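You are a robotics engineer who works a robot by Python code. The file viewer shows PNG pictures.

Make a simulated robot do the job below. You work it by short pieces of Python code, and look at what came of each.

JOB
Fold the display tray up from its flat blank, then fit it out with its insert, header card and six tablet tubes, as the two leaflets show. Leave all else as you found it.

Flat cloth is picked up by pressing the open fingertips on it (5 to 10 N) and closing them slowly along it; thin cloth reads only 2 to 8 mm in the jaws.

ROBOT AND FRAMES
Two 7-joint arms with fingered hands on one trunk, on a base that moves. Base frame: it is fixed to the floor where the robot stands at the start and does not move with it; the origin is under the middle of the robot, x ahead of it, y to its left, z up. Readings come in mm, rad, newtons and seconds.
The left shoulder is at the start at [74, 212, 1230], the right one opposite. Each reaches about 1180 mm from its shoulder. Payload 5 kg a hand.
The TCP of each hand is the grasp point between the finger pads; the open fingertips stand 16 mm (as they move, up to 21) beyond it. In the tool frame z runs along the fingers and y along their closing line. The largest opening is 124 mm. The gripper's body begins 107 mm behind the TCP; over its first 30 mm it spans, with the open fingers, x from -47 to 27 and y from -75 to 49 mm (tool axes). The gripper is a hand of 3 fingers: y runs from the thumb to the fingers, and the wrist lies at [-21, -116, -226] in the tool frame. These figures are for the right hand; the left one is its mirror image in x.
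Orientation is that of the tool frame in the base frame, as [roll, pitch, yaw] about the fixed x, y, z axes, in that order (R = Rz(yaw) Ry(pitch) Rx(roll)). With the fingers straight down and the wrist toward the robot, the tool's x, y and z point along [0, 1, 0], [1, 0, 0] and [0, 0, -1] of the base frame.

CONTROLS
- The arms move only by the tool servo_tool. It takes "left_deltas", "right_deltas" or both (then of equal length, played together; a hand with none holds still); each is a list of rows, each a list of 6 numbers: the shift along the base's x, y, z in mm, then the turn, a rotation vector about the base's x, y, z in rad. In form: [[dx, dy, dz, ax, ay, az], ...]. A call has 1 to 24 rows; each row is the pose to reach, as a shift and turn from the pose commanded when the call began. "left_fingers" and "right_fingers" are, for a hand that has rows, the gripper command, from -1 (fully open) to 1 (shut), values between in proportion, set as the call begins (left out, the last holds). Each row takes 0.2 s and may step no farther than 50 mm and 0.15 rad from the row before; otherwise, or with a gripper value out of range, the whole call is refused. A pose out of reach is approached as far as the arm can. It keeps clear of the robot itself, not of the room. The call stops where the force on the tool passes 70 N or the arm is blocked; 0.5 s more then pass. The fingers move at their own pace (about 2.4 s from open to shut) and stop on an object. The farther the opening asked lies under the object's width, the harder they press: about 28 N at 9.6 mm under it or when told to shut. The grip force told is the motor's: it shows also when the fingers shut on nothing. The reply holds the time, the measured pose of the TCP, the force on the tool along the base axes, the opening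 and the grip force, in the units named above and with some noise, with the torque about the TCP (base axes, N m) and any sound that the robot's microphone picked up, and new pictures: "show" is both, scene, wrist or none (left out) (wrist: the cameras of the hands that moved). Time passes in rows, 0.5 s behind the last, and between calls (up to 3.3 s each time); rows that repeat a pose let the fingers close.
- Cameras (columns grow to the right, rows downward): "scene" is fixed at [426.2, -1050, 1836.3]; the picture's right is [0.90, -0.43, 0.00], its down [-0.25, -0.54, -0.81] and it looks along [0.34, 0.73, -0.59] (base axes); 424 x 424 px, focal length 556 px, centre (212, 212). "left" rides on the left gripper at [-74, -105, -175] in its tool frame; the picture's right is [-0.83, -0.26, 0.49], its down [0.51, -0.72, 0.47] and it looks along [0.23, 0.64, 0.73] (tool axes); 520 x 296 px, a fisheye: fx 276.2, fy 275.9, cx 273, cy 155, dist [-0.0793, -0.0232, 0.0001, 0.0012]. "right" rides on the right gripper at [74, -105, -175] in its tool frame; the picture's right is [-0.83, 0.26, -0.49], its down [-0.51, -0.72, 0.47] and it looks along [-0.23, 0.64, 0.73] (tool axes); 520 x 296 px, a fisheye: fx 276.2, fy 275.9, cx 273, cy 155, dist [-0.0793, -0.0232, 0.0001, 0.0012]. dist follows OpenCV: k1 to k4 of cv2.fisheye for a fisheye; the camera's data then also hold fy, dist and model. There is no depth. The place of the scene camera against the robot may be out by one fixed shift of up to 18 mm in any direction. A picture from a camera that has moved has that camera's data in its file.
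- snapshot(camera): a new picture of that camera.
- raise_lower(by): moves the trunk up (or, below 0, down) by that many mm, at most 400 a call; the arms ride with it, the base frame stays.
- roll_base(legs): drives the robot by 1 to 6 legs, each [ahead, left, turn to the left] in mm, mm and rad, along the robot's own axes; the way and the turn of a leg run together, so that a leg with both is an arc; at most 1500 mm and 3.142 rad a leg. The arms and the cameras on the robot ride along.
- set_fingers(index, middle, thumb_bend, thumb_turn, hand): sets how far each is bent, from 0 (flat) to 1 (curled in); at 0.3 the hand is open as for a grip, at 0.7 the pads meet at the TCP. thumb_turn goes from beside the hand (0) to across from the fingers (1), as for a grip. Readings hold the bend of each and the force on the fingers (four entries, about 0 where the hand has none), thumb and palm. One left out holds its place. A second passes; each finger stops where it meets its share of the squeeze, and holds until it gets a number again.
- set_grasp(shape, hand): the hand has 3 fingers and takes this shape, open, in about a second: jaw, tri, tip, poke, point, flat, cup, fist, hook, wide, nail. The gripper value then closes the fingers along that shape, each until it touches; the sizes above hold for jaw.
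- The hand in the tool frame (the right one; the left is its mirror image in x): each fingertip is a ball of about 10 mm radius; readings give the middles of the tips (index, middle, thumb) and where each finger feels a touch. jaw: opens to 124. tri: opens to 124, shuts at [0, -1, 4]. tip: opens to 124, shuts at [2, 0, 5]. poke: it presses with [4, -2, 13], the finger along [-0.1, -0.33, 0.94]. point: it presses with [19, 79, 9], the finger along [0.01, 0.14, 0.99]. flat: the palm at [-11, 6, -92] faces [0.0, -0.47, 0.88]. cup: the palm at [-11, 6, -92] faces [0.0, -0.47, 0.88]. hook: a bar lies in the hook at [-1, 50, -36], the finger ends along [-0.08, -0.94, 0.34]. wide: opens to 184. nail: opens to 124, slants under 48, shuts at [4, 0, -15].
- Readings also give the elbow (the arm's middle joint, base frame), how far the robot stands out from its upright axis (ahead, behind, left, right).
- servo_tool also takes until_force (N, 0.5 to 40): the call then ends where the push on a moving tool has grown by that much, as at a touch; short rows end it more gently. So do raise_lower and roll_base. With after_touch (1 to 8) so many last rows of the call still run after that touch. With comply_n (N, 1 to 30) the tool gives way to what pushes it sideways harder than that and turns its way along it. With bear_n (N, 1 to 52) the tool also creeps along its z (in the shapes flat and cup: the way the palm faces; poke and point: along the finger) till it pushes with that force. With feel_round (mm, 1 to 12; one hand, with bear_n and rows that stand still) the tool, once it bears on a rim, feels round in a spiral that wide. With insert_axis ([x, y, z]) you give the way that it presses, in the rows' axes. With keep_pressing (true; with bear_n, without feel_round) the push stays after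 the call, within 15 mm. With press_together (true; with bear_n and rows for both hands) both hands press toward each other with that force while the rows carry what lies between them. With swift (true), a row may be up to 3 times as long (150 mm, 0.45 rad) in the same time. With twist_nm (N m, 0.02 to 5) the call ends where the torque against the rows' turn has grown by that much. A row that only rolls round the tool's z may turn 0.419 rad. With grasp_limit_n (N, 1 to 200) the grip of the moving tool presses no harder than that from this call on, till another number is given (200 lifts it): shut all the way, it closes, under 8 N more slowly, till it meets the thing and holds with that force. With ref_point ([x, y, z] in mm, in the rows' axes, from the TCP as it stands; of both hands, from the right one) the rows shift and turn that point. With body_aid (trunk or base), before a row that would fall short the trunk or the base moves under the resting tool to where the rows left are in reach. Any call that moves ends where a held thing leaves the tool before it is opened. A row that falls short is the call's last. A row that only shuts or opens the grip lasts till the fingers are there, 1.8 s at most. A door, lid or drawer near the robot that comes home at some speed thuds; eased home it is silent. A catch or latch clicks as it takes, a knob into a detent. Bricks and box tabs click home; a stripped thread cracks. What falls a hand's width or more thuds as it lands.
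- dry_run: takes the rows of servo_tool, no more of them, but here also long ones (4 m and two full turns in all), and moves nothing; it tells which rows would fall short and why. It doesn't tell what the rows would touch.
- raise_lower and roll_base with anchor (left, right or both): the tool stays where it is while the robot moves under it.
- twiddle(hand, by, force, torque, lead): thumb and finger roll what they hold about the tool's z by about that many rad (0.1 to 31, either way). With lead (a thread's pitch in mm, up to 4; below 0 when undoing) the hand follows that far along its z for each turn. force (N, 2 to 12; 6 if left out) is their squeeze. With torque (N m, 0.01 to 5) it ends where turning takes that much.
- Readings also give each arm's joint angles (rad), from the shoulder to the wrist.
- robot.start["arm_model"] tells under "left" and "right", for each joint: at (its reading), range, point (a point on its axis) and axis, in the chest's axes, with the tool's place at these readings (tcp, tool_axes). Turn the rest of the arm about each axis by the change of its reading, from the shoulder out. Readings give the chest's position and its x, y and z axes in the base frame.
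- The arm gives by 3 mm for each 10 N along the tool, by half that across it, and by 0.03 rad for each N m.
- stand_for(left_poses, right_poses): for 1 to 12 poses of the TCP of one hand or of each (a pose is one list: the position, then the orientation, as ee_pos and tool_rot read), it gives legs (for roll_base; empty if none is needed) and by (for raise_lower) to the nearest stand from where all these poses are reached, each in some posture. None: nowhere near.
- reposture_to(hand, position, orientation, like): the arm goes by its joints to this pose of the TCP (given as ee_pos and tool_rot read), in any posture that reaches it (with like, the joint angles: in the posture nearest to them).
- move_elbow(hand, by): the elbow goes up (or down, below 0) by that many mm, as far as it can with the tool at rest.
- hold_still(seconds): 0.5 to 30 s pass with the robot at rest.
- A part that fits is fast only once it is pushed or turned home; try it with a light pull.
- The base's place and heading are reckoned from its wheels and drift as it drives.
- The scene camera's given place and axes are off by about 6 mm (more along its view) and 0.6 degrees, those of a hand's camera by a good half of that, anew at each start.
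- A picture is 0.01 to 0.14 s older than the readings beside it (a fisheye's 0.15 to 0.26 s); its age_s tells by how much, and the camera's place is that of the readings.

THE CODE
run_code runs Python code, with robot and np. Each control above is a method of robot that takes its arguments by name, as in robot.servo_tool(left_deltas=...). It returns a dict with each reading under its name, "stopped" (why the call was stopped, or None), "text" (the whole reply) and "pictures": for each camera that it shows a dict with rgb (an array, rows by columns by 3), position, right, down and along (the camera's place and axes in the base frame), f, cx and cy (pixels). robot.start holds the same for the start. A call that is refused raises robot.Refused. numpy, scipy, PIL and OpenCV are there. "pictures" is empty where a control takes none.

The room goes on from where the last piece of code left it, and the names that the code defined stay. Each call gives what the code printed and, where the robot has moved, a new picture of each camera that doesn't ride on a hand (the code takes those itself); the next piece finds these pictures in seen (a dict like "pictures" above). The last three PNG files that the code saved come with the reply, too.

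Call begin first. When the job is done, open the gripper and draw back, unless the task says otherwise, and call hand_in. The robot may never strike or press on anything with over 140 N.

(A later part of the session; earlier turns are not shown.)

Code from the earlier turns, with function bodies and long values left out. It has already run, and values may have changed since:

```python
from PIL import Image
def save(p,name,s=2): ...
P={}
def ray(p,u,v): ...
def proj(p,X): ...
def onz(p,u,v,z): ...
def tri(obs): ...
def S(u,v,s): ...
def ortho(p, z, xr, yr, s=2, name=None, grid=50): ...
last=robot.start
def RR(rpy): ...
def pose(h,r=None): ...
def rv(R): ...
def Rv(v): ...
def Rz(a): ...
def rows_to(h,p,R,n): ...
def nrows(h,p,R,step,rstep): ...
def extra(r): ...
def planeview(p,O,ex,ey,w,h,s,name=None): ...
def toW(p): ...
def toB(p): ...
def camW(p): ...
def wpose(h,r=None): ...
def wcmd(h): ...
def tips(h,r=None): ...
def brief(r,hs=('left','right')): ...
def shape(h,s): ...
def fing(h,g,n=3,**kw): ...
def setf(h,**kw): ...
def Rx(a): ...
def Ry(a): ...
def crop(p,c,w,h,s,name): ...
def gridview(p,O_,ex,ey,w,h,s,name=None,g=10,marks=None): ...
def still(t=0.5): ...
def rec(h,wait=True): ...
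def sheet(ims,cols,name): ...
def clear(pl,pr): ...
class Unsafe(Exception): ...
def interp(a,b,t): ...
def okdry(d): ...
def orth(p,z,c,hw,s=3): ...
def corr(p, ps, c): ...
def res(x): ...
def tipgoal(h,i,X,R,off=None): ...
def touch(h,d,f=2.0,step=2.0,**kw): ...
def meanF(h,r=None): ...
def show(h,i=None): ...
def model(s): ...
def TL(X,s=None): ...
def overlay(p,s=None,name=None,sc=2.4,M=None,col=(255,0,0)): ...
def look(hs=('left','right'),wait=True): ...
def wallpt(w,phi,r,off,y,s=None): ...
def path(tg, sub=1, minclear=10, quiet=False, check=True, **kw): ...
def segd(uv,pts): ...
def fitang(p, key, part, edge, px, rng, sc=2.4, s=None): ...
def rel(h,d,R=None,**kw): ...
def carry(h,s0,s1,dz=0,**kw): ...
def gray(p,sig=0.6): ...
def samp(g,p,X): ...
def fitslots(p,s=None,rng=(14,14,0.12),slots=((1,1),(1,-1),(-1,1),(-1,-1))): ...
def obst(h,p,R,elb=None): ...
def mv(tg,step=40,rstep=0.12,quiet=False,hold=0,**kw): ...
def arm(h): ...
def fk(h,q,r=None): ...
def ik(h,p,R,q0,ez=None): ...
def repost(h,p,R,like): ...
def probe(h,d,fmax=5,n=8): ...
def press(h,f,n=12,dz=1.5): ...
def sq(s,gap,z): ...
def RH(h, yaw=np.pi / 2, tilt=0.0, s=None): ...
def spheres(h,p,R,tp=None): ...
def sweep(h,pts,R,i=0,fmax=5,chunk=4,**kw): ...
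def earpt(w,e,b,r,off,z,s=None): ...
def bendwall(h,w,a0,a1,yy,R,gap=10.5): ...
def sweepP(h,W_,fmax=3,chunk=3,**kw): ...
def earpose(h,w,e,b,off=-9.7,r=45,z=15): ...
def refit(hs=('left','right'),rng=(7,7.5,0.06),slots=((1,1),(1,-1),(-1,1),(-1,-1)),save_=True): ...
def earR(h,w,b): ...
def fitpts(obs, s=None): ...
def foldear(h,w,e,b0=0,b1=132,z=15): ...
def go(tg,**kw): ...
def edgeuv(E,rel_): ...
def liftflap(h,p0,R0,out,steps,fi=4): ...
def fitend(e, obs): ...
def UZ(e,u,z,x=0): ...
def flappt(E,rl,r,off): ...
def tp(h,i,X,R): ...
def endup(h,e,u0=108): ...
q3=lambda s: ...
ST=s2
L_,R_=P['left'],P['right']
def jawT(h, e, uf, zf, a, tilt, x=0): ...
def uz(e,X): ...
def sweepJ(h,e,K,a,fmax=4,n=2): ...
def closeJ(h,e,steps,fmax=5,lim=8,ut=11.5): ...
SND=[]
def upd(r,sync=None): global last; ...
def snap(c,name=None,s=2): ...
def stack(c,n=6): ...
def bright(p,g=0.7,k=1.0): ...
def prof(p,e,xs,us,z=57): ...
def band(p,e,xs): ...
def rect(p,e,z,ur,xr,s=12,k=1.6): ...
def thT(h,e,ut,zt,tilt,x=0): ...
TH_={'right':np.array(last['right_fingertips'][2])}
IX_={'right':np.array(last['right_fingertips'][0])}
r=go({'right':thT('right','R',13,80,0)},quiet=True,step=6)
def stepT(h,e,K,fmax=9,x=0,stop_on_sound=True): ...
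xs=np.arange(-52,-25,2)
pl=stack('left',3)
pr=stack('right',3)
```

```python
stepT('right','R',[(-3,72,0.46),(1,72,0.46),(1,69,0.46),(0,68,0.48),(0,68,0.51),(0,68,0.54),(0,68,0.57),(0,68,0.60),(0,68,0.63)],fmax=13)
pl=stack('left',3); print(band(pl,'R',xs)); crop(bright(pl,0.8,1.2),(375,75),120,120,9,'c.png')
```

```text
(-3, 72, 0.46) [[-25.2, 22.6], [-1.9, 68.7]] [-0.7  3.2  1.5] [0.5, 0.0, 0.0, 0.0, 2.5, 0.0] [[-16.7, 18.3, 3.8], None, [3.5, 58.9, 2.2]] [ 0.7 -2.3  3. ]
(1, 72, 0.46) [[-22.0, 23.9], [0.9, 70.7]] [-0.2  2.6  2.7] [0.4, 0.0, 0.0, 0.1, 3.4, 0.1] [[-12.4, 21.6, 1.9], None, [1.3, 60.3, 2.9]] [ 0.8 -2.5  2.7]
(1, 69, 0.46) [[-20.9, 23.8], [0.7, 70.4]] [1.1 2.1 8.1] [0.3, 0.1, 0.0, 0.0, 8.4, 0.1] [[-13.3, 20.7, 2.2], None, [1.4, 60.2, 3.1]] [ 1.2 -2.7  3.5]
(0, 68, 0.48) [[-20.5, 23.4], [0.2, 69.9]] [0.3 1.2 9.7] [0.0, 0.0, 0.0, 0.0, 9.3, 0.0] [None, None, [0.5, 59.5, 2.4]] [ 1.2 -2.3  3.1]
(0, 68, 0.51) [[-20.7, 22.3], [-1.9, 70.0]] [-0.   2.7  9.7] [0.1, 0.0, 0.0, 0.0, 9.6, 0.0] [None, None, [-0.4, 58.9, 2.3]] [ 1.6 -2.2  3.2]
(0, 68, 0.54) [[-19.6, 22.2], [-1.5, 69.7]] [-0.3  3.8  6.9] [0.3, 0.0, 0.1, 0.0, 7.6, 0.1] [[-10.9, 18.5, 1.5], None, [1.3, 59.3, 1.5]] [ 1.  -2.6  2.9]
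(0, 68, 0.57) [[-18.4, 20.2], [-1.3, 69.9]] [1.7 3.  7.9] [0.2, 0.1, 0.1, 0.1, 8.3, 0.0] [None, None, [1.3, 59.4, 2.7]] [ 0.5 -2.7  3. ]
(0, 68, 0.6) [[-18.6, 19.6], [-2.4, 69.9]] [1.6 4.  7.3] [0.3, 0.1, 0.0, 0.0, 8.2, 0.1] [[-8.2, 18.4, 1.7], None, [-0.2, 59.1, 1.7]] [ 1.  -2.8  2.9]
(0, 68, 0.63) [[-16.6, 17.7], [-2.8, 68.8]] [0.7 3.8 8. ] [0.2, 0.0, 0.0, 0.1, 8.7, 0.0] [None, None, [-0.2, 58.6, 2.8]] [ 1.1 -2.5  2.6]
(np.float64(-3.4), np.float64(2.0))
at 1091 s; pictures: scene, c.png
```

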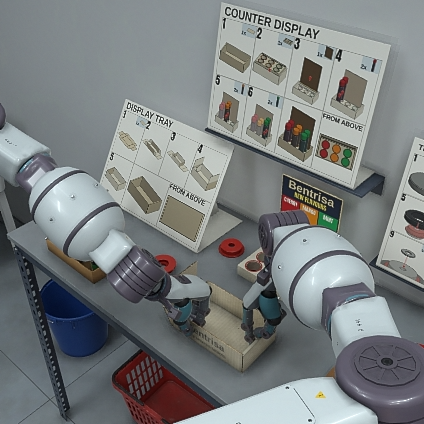

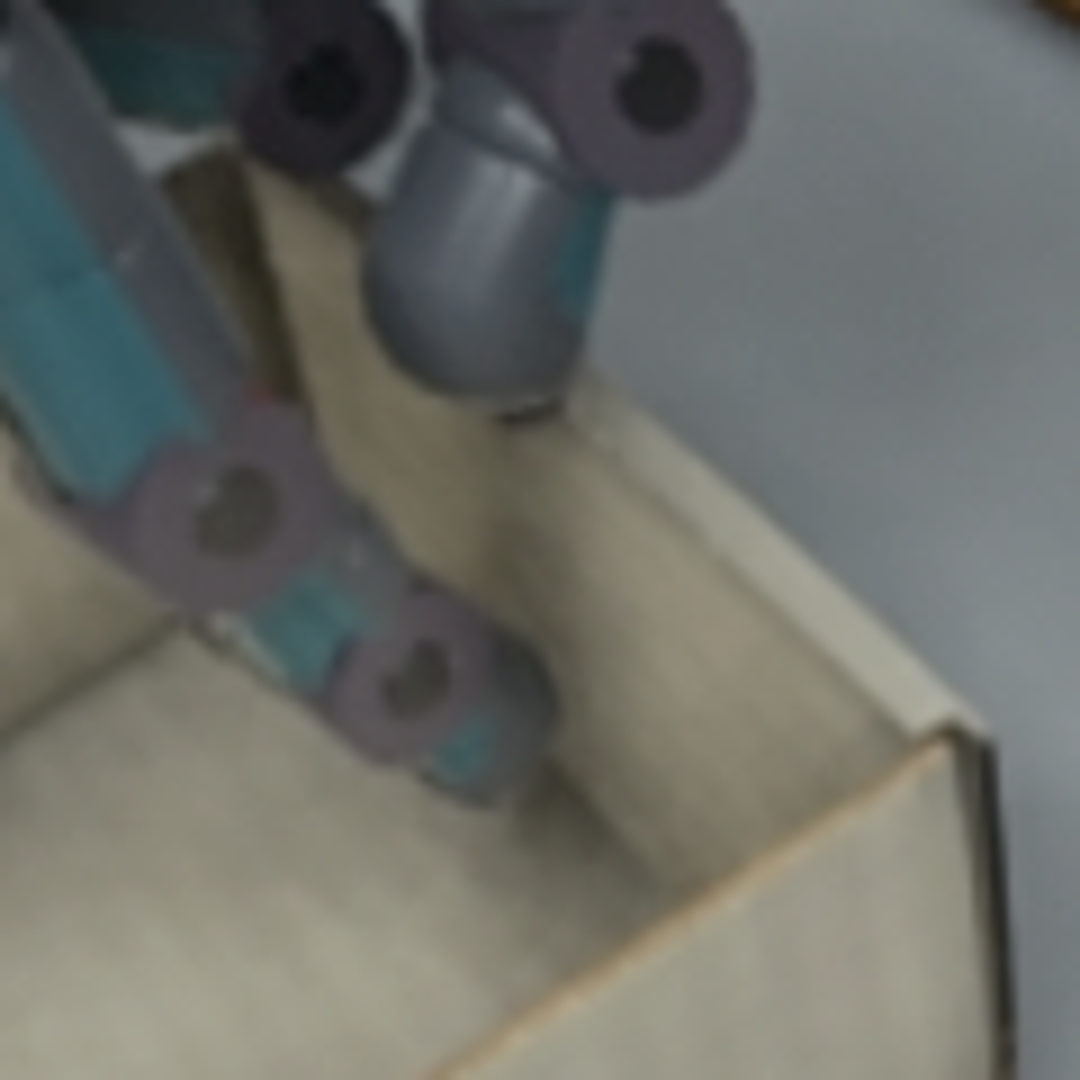

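```python
stepT('right','R',[(0,68,0.655),(0,68,0.68),(0,68,0.705),(0,68,0.73),(0,68,0.755)],fmax=13)
pl=stack('left',3); print(band(pl,'R',xs)); crop(bright(pl,0.8,1.2),(375,75),120,120,9,'c.png')
Image.fromarray(np.hstack([rect(L_,'R',1,(-25,15),(-30,65)),rect(pl,'R',1,(-25,15),(-30,65))])).save('d.png'); arm('right')
```

```text
(0, 68, 0.655) [[-16.1, 19.2], [-3.0, 69.9]] [0.3 4.6 7.3] [1.0, 0.0, 0.0, 0.0, 7.5, 0.0] [[-8.0, 17.5, 2.2], None, [0.1, 59.5, 3.3]] [ 1.3 -2.8  2.7]
(0, 68, 0.68) [[-15.4, 19.0], [-3.1, 69.4]] [-0.   5.5  7.7] [1.6, 0.1, 0.1, 0.0, 9.5, 0.0] [[-6.4, 17.7, 2.4], None, [0.6, 58.9, 3.7]] [ 0.8 -2.9  2.7]
(0, 68, 0.705) [[-13.5, 16.2], [-1.2, 67.8]] [-0.4  6.8  5.6] [2.9, 0.0, 0.0, 0.1, 5.5, 0.0] [[-5.2, 15.6, 1.2], None, [1.7, 56.8, 1.4]] [ 1.7 -4.2  2.4]
(0, 68, 0.73) [[-13.1, 16.9], [-2.2, 68.8]] [-1.5  7.2  5.7] [4.0, 0.1, 0.0, 0.1, 6.1, 0.0] [[-5.7, 16.6, 1.6], None, [0.3, 57.8, 1.6]] [ 1.8 -4.5  2.4]
(0, 68, 0.755) [[-12.3, 16.8], [-2.3, 68.9]] [-0.9  6.5  6.6] [4.9, 0.0, 0.0, 0.0, 6.6, 0.0] [[-4.7, 16.6, 1.9], None, [2.0, 58.1, 2.0]] [ 1.8 -4.4  2.7]
(np.float64(-1.8), np.float64(3.5))
right [2.145, 0.524, -1.869, 1.564, 1.62, -1.403, -0.614] [-239. -409. 1282.] (153.93703768586226, 'wrist', 'shelf')
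at 1096 s; pictures: scene, c.png, d.png
```

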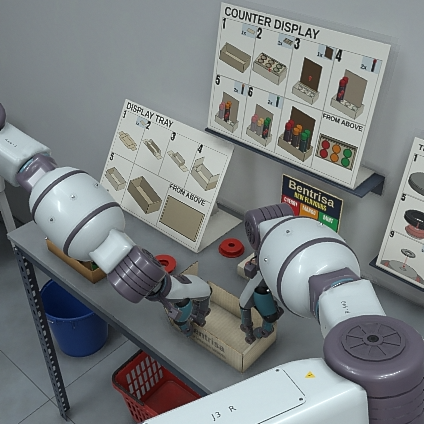

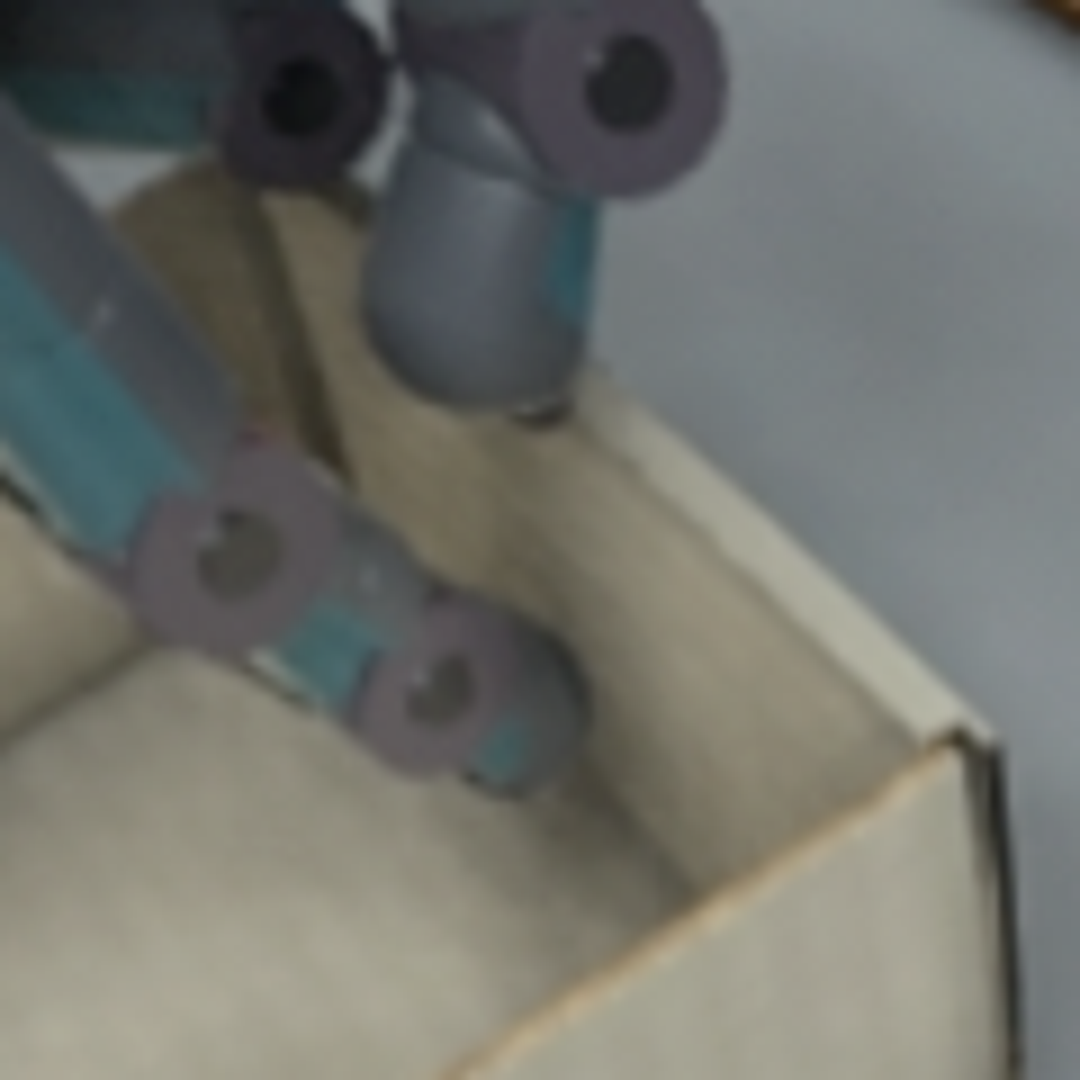

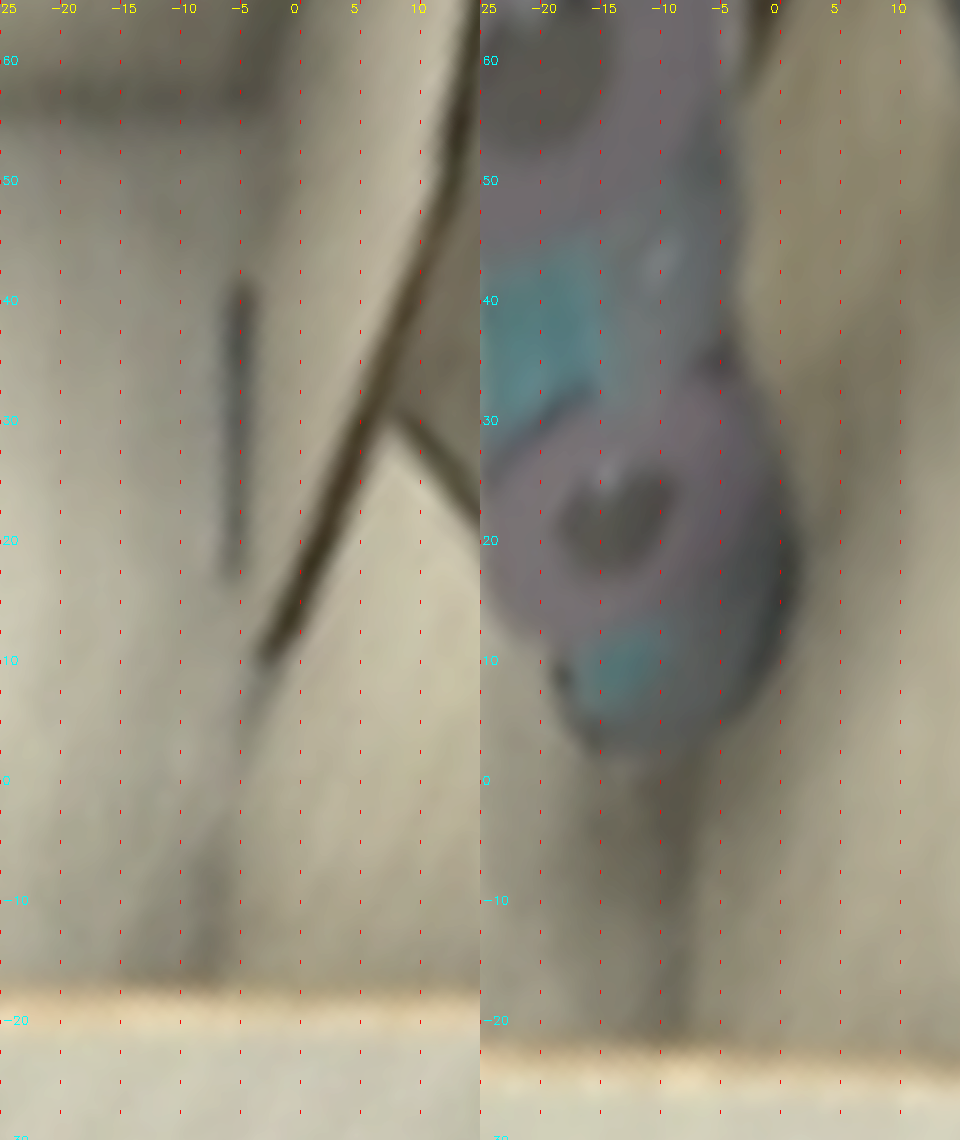

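```python
stepT('right','R',[(0,68,0.78),(0,68,0.805),(0,68,0.83)],fmax=15)
pl=stack('left',3); print(band(pl,'R',xs)); crop(bright(pl,0.8,1.2),(375,75),120,120,9,'c.png')
Image.fromarray(np.hstack([rect(L_,'R',1,(-25,15),(-30,65)),rect(pl,'R',1,(-25,15),(-30,65))])).save('d.png'); arm('right')
```

```text
(0, 68, 0.78) [[-10.6, 16.6], [-2.4, 69.4]] [-0.1  7.   5.6] [5.5, 0.0, 0.1, 0.0, 5.6, 0.0] [[-2.0, 16.2, 1.1], None, [1.8, 58.8, 1.3]] [ 1.6 -4.8  2.2]
(0, 68, 0.805) [[-8.7, 16.6], [-2.7, 67.9]] [-1.3  7.5  5.1] [5.1, 0.0, 0.1, 0.0, 4.7, 0.1] [[-0.7, 15.9, 0.4], None, [0.9, 58.5, -0.4]] [ 1.5 -5.4  2.7]
(0, 68, 0.83) [[-6.4, 15.1], [-2.1, 66.6]] [-0.2  6.6  5.7] [4.2, 0.1, 0.0, 0.0, 5.6, 0.0] [[1.2, 15.1, 1.4], None, [2.0, 57.5, 0.1]] [ 1.9 -5.1  2.4]
(np.float64(-1.6), np.float64(3.8))
right [2.157, 0.489, -1.892, 1.557, 1.59, -1.45, -0.583] [-234. -396. 1284.] (155.05536951822813, 'wrist', 'shelf')
at 1100 s; pictures: scene, c.png, d.png
```

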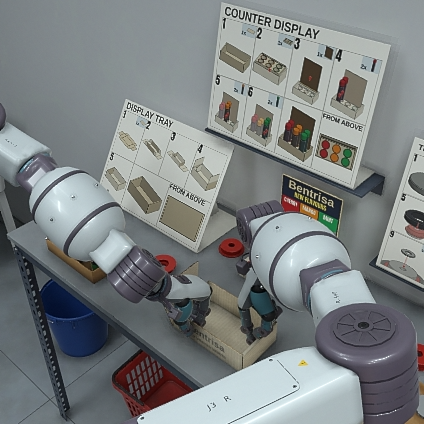

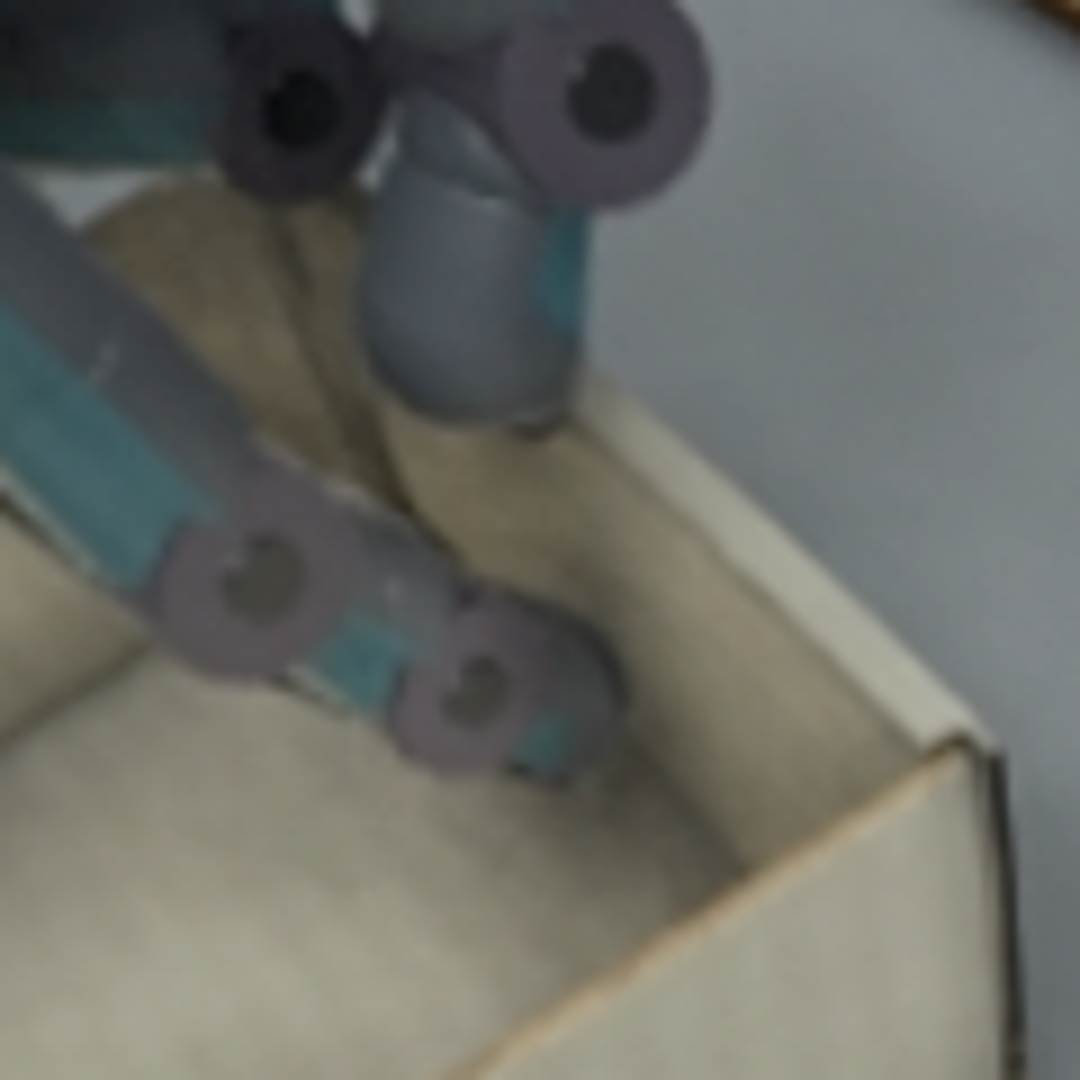

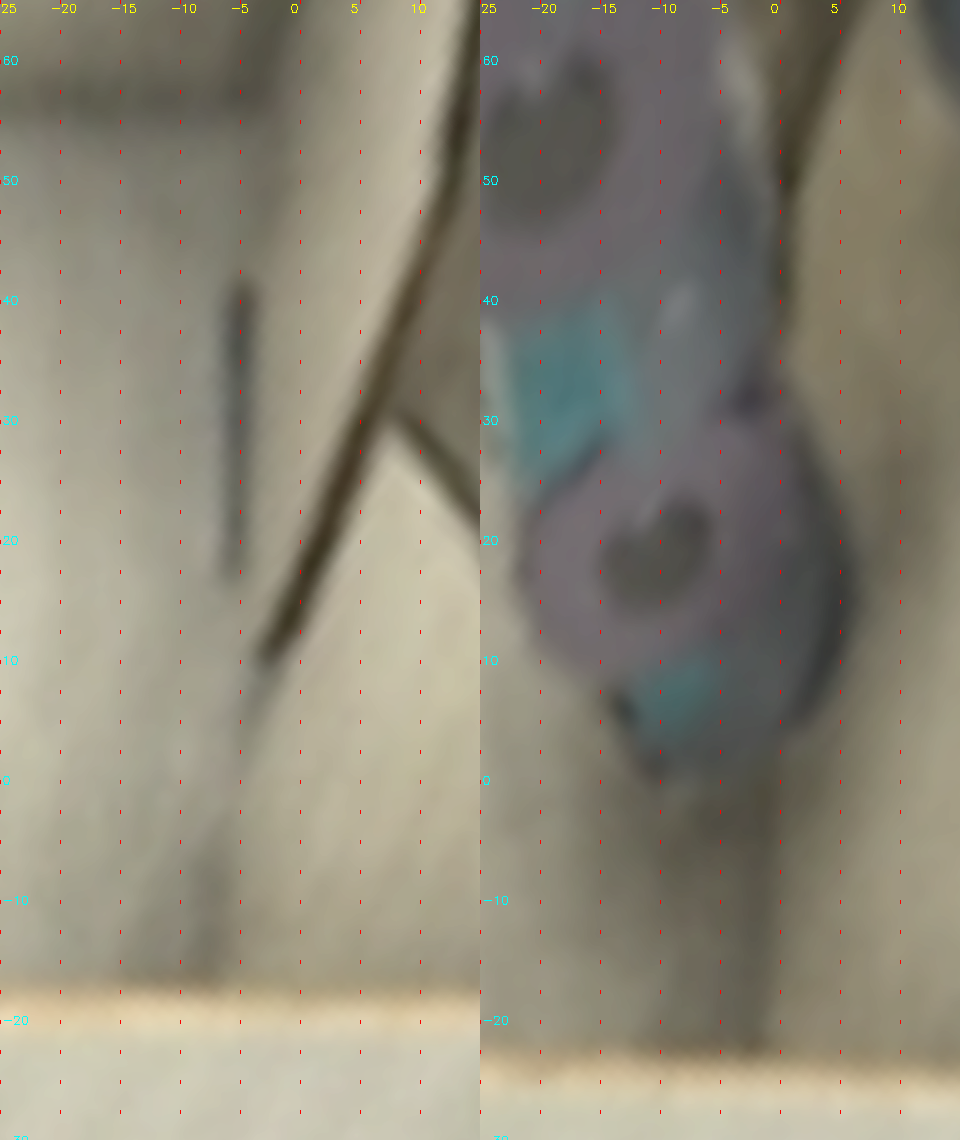

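```python
stepT('right','R',[(0,68,0.76),(0,68,0.68),(0,68,0.6),(0,68,0.5)],fmax=15)
pa=stack('left',3); print(band(pa,'R',xs))
stepT('right','R',[(0,70,0.5),(0,72,0.5),(0,74,0.5),(0,78,0.45)],fmax=15)
pl=stack('left',3); print(band(pl,'R',xs)); crop(bright(pl,0.8,1.2),(375,75),120,120,9,'c.png')
Image.fromarray(np.hstack([rect(pa,'R',1,(-25,15),(-30,65)),rect(pl,'R',1,(-25,15),(-30,65))])).save('d.png')
```

```text
(0, 68, 0.76) [[-7.6, 18.6], [-2.7, 69.3]] [-0.2  4.7  6. ] [0.8, 0.1, 0.1, 0.0, 7.6, 0.0] [[0.3, 18.4, 0.7], None, [2.2, 59.5, 0.2]] [ 1.6 -4.6  2.8]
(0, 68, 0.68) [[-11.1, 17.5], [-1.2, 68.2]] [-1.8  3.3  5.7] [0.0, 0.0, 0.0, 0.0, 6.5, 0.0] [None, None, [2.2, 59.1, 1.5]] [ 1.5 -4.6  2.8]
(0, 68, 0.6) [[-15.8, 18.3], [-1.7, 67.9]] [-2.4  3.   7.8] [0.0, 0.0, 0.1, 0.1, 8.4, 0.1] [None, None, [1.8, 58.0, 3.4]] [ 1.6 -4.7  2.6]
(0, 68, 0.5) [[-18.5, 20.3], [0.8, 69.7]] [-0.8  1.7  6.2] [0.1, 0.0, 0.0, 0.1, 6.4, 0.0] [None, None, [2.3, 59.7, 0.9]] [ 1.3 -4.   2.6]
(np.float64(-2.0), np.float64(3.8))
(0, 70, 0.5) [[-20.3, 19.5], [-1.1, 68.7]] [-0.4  2.1  3.2] [0.0, 0.1, 0.0, 0.1, 3.6, 0.0] [None, None, [0.7, 57.0, 1.3]] [ 0.8 -3.5  2.8]
(0, 72, 0.5) [[-19.6, 21.5], [1.1, 69.9]] [-0.9  0.8  2.1] [0.0, 0.1, 0.0, 0.0, 2.3, 0.0] [None, None, [1.2, 59.2, 4.1]] [ 0.7 -2.8  3.2]
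(0, 74, 0.5) [[-18.0, 23.6], [1.0, 71.3]] [ 0.1  0.3 -0.1] [0.0, 0.1, 0.0, 0.1, 0.1, 0.0] [] [ 0.6 -1.2  4.1]
(0, 78, 0.45) [[-20.5, 28.7], [0.5, 75.6]] [ 0.2  0.2 -0.1] [0.0, 0.1, 0.1, 0.1, 0.0, 0.0] [] [ 0.2 -1.3  3.3]
(np.float64(-3.0), np.float64(2.6))
at 1111 s; pictures: scene, c.png, d.png
```

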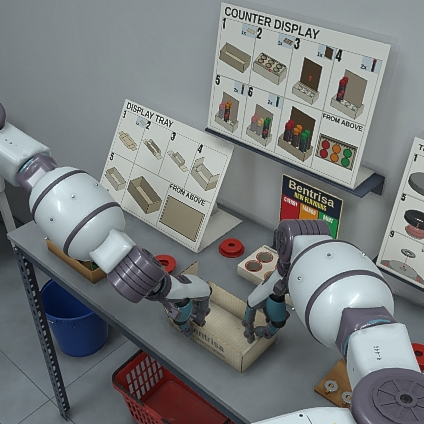

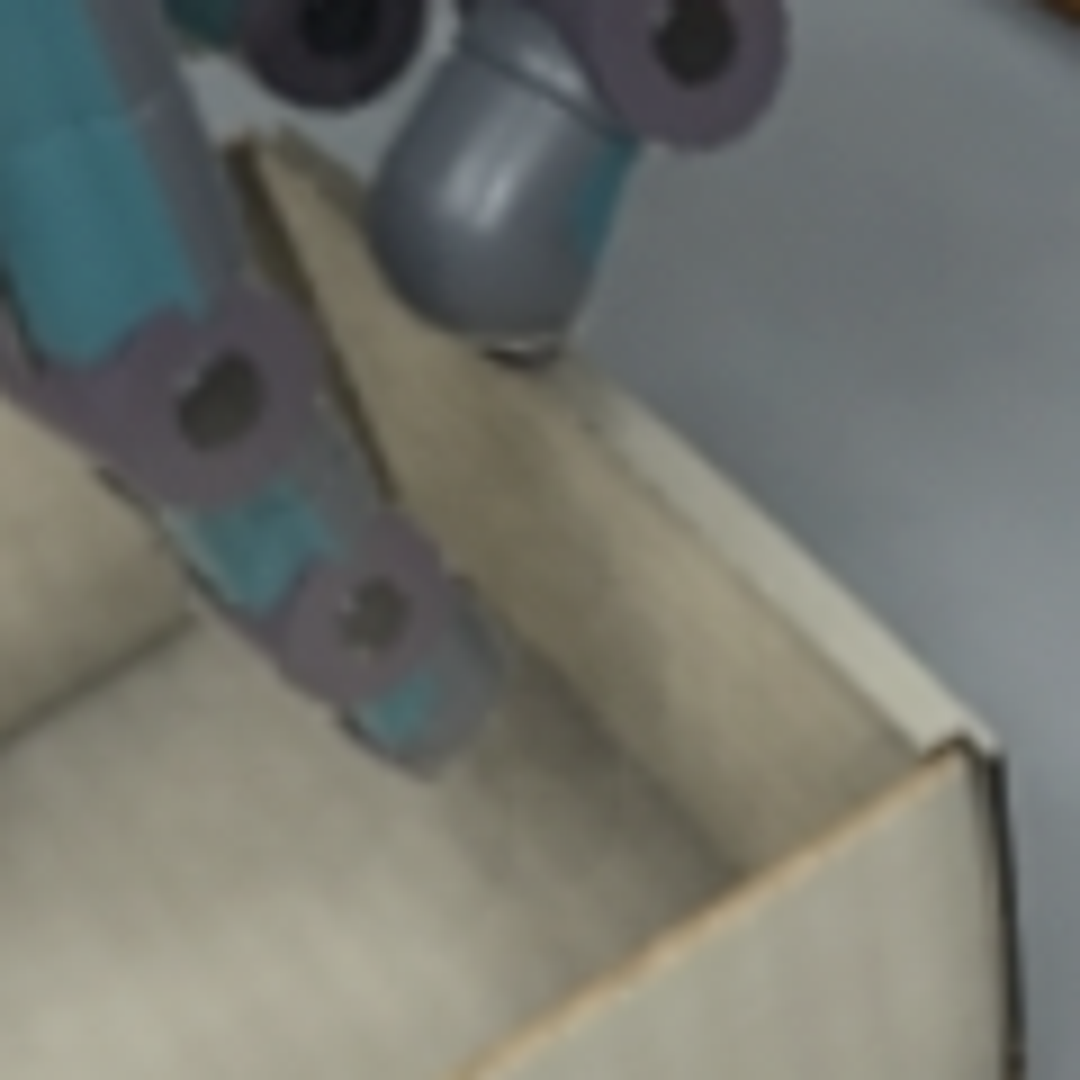

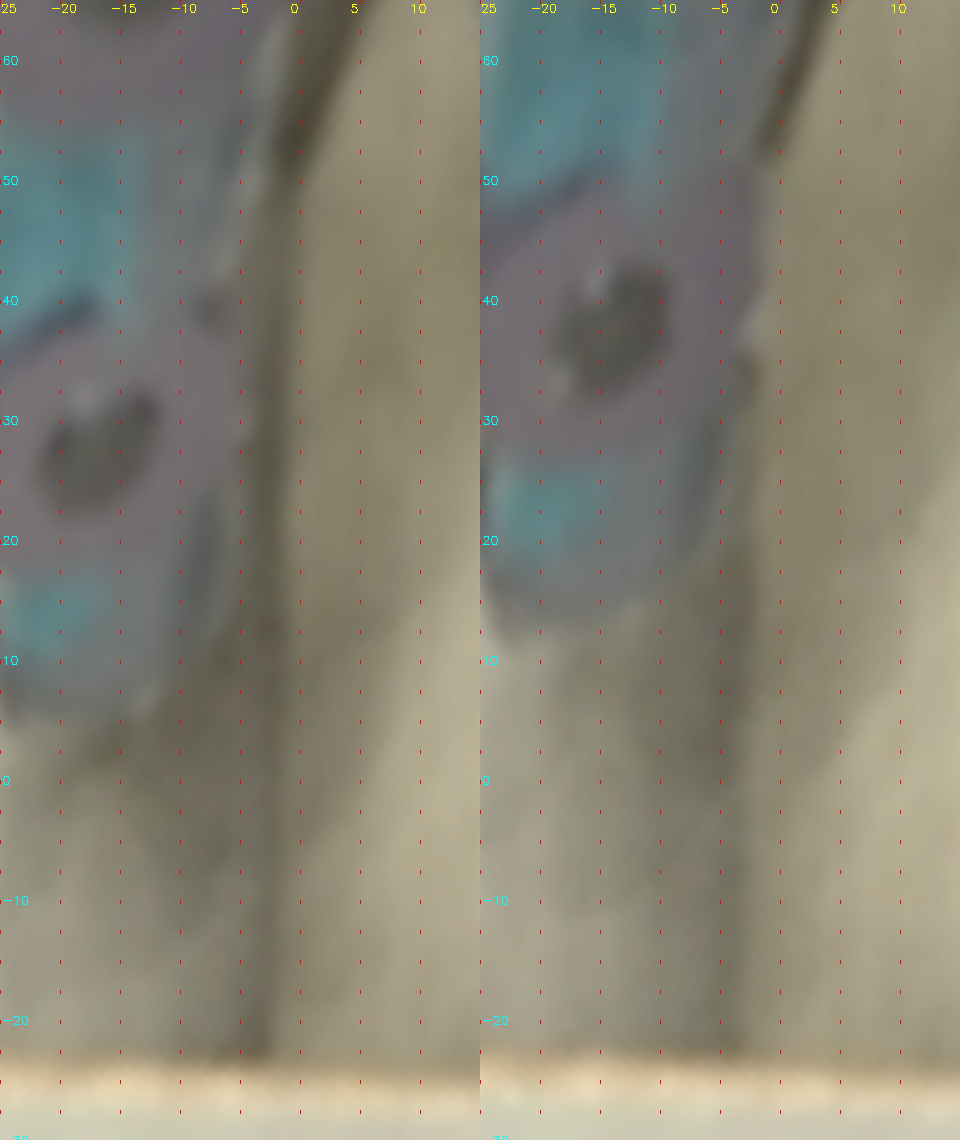

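```python
go({'right':thT('right','R',-8,90,0.4)},quiet=True,step=5)
go({'right':thT('right','R',10,170,0.2)},quiet=True,step=12); still(1.0)
pl=stack('left',8); pr=stack('right',4); crop(bright(pl,0.8,1.2),(375,75),120,120,9,'c.png')
Image.fromarray(np.hstack([rect(L_,'R',1,(-25,15),(-30,65)),rect(pl,'R',1,(-25,15),(-30,65))])).save('d.png')
overlay(pr,name='right.png'); print(band(pl,'R',xs),SND)
```

```text
(np.float64(-3.0), np.float64(2.4)) []
at 1115 s; pictures: scene, c.png, d.png, right.png
```

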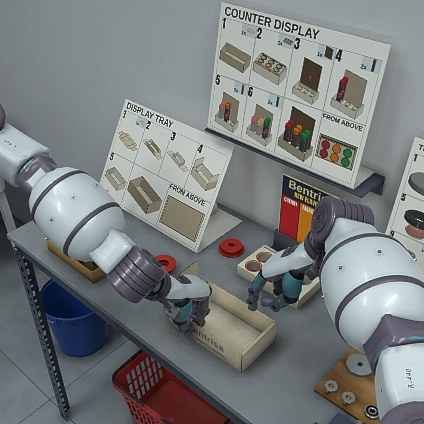

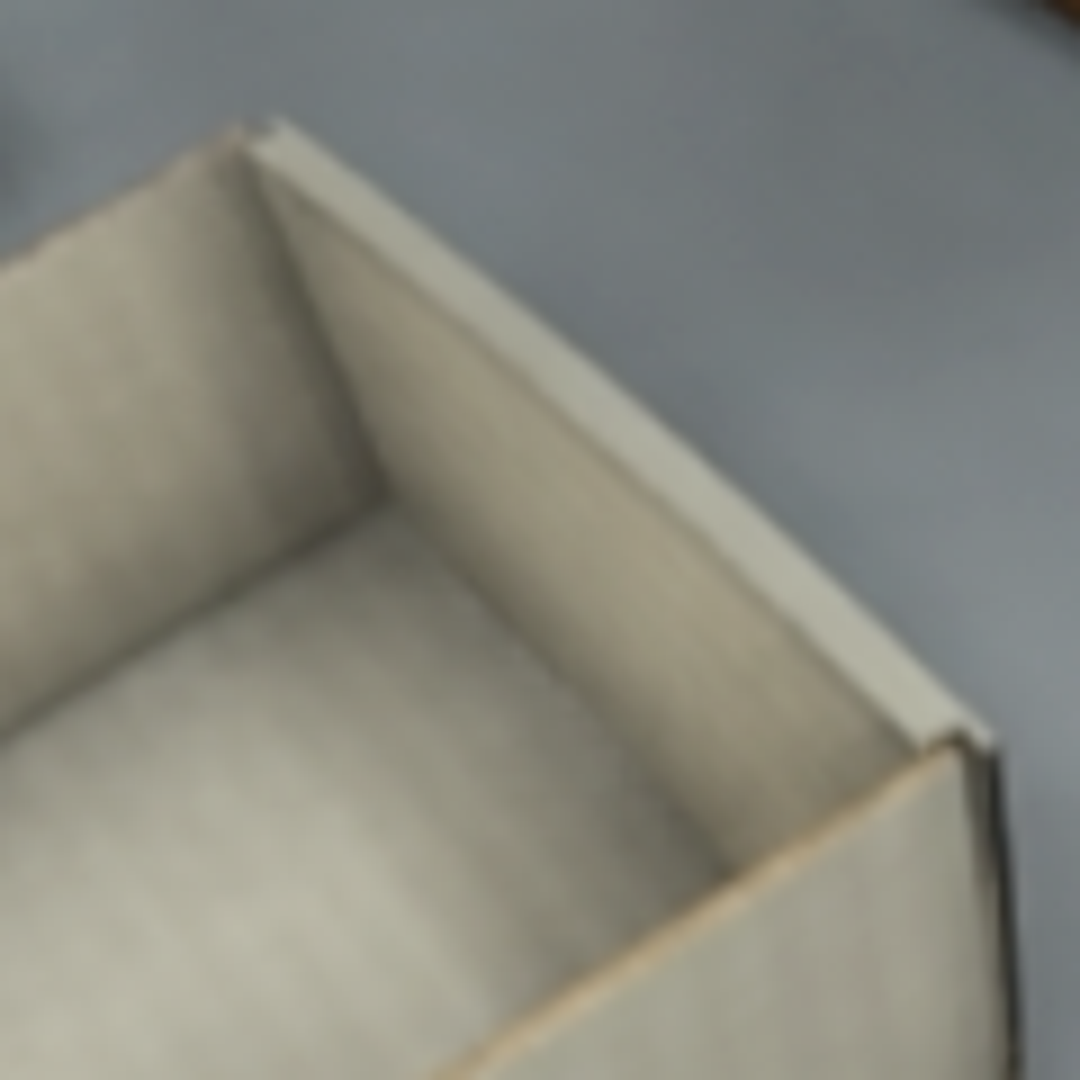

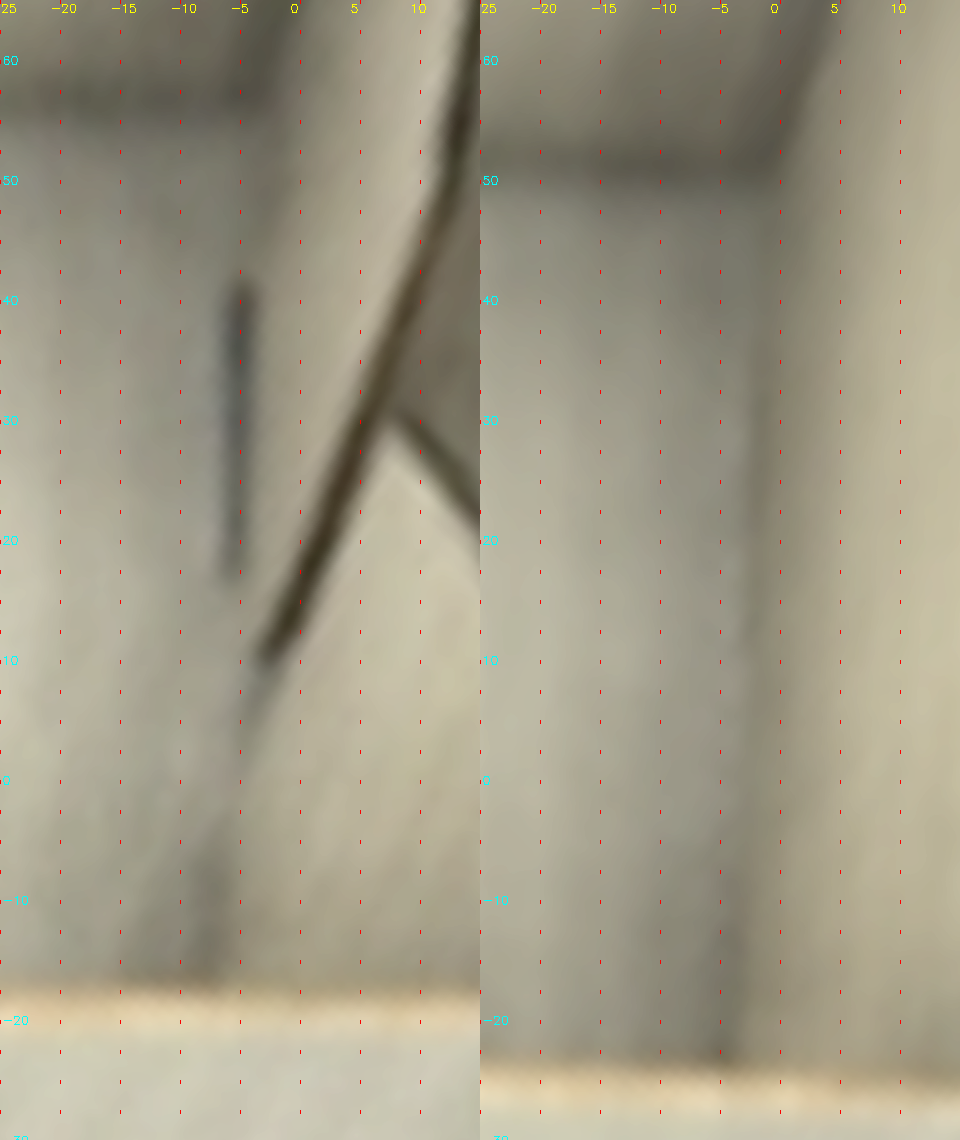

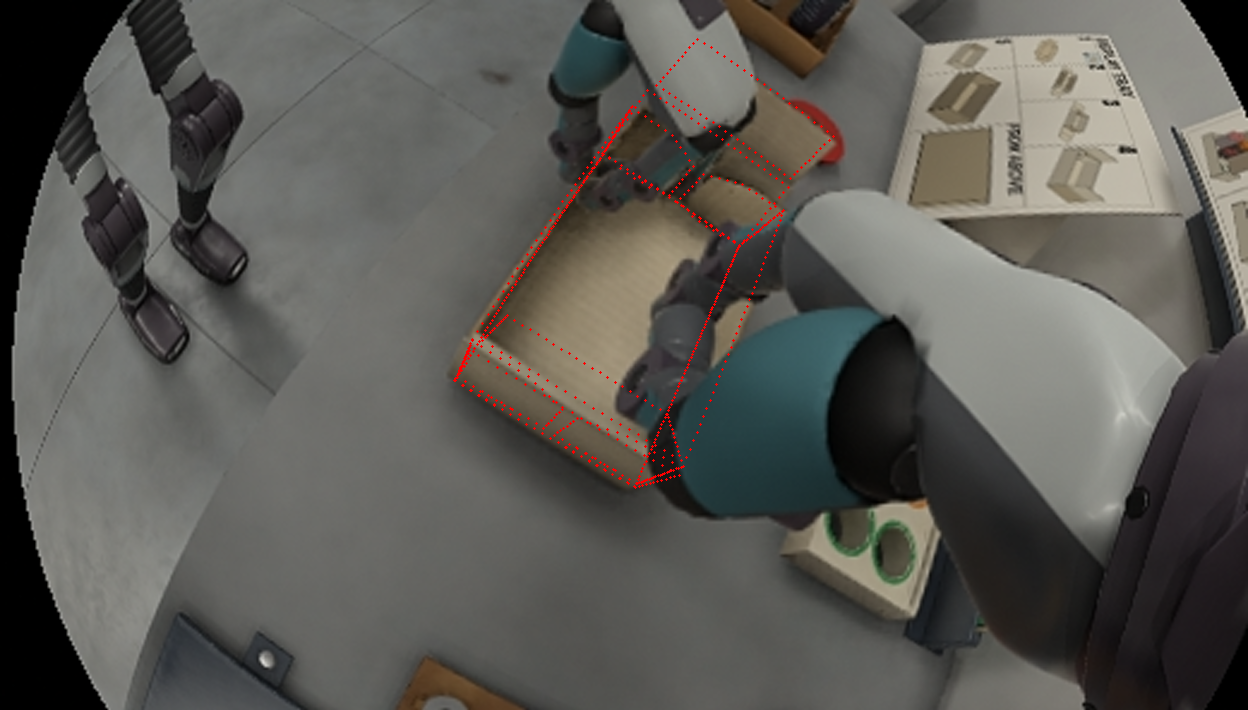

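```python
ST.update(x=-32.1,y=9.7,yaw=0.019,R=89,R1=88,R2=92)
go({'right':thT('right','R',-4,90,0.2)},quiet=True,step=10)
go({'right':thT('right','R',-4,74,0.2)},quiet=True,step=4)
stepT('right','R',[(-4,z,0.2) for z in (71,69,67,65,63,61,59,57)],fmax=19)
pl=stack('left',3); print(band(pl,'R',xs)); crop(bright(pl,0.8,1.2),(375,75),120,120,9,'c.png'); overlay(pl,name='left.png')
```

```text
(-4, 71, 0.2) [[-35.9, 27.6], [-3.3, 68.8]] [ 0.3 -0.   0.9] [0.0, 0.0, 0.0, 0.0, 0.6, 0.0] [None, None, [-1.6, 57.7, 0.8]] [0.7 0.2 1.9]
(-4, 69, 0.2) [[-37.6, 28.3], [-5.9, 68.8]] [-0.1 -0.1  3.6] [0.0, 0.0, 0.0, 0.0, 3.9, 0.0] [None, None, [-4.3, 59.2, 1.4]] [0.8 0.1 1.6]
  [msg] 1120.9 heard: click, click
  >> heard: click, click
(-4, 67, 0.2) [[-37.2, 28.3], [-5.3, 68.6]] [-1.2  0.1  5.9] [0.0, 0.0, 0.1, 0.0, 5.8, 0.0] [None, None, [-3.2, 59.9, 1.9]] [0.6 0.2 1.4]
SOUND
(np.float64(-4.7), np.float64(1.1))
at 1121 s; pictures: scene, c.png, left.png
```

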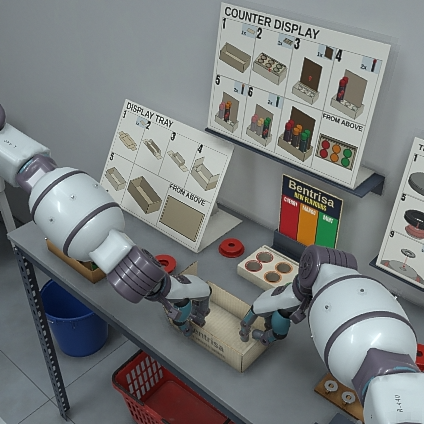

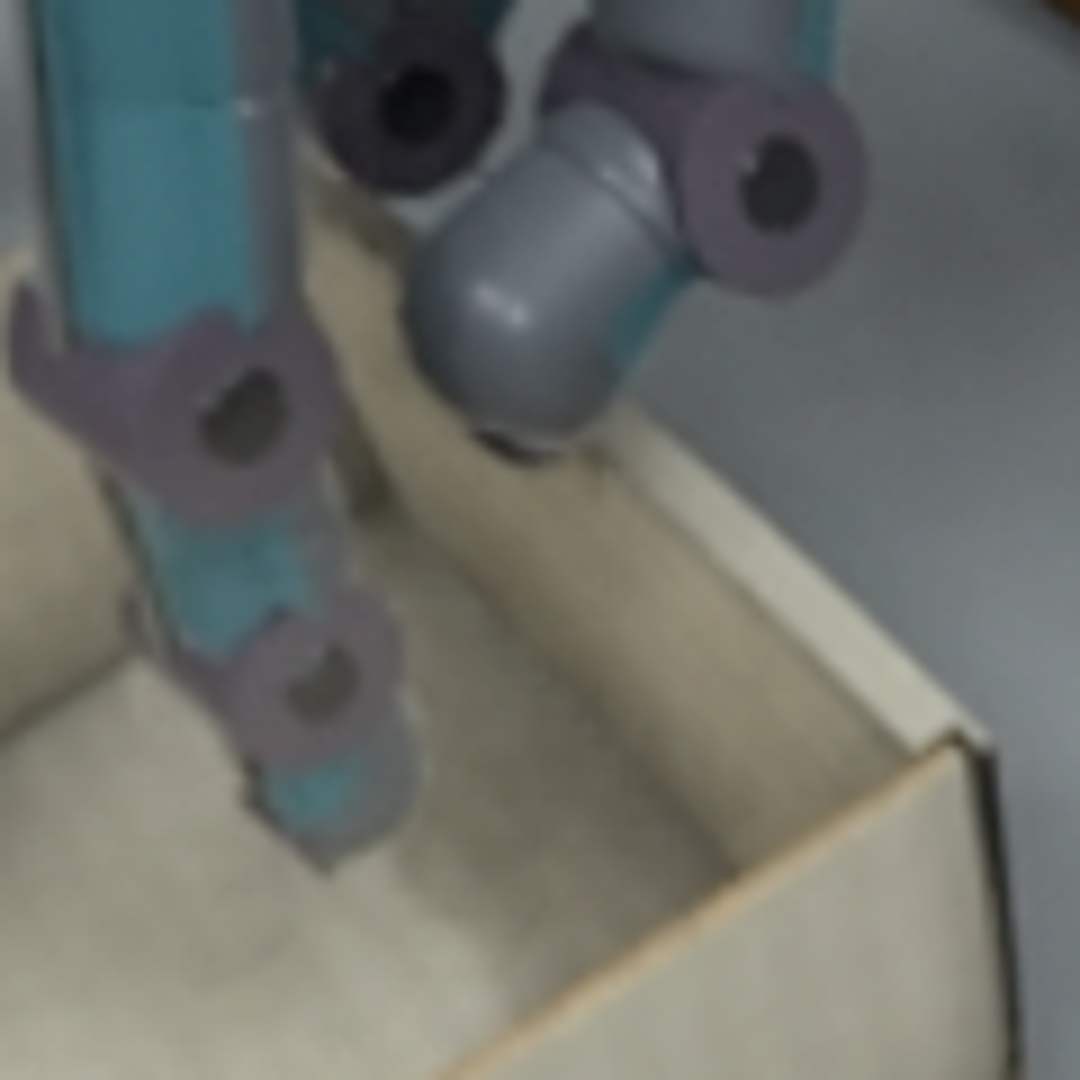

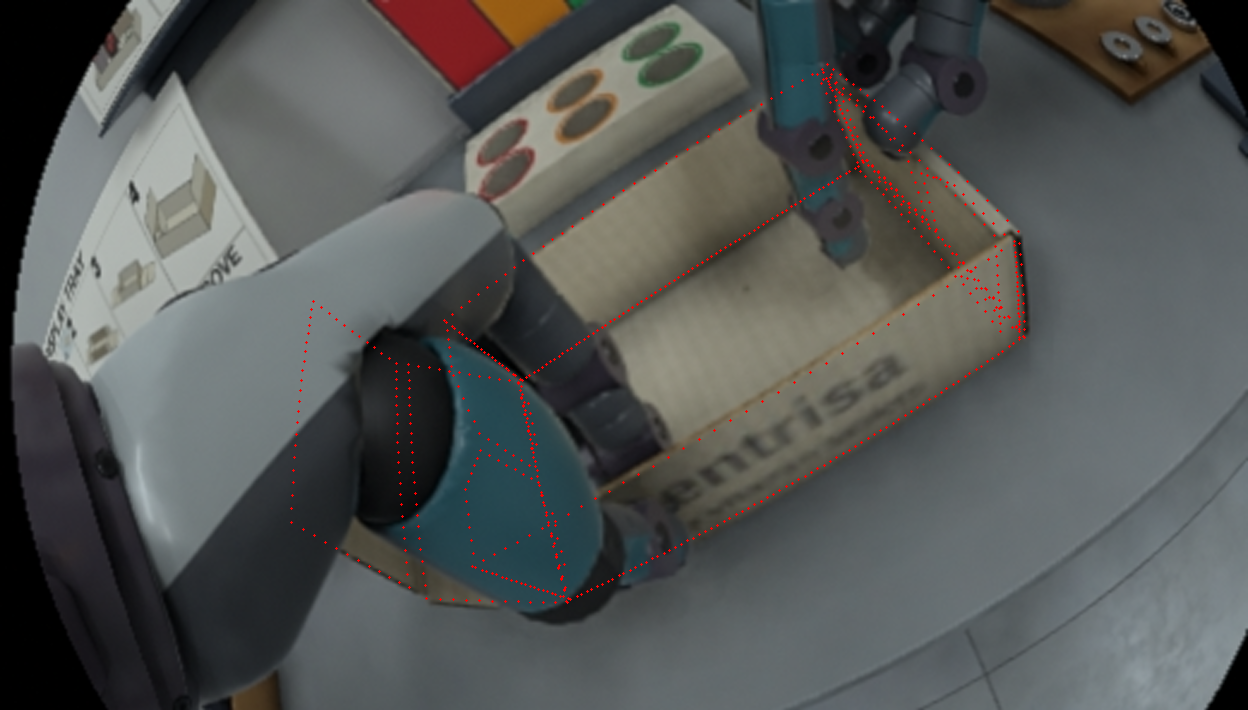

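```python
go({'right':thT('right','R',-4,76,0.2)},quiet=True,step=4)
go({'right':thT('right','R',60,200,0.1)},quiet=True,step=15)
shape('right','jaw'); fing('right',0.3,n=6)
rel('left',[0,0,1.0],quiet=True,check=False); fing('left',0.3,n=6)
rel('left',[0,0,130],quiet=True,step=12); still()
print(last['left_fingertips'],last['right_fingertips'])
look()
```

```text
[[-9.1, 31.9, 5.3], [14.5, 32.1, 5.4], [-0.1, -31.7, 3.3]] [[8.0, 30.7, 5.3], [-16.6, 31.2, 4.2], [1.4, -32.7, 3.5]]
at 1136 s; pictures: scene, left.png, right.png
```

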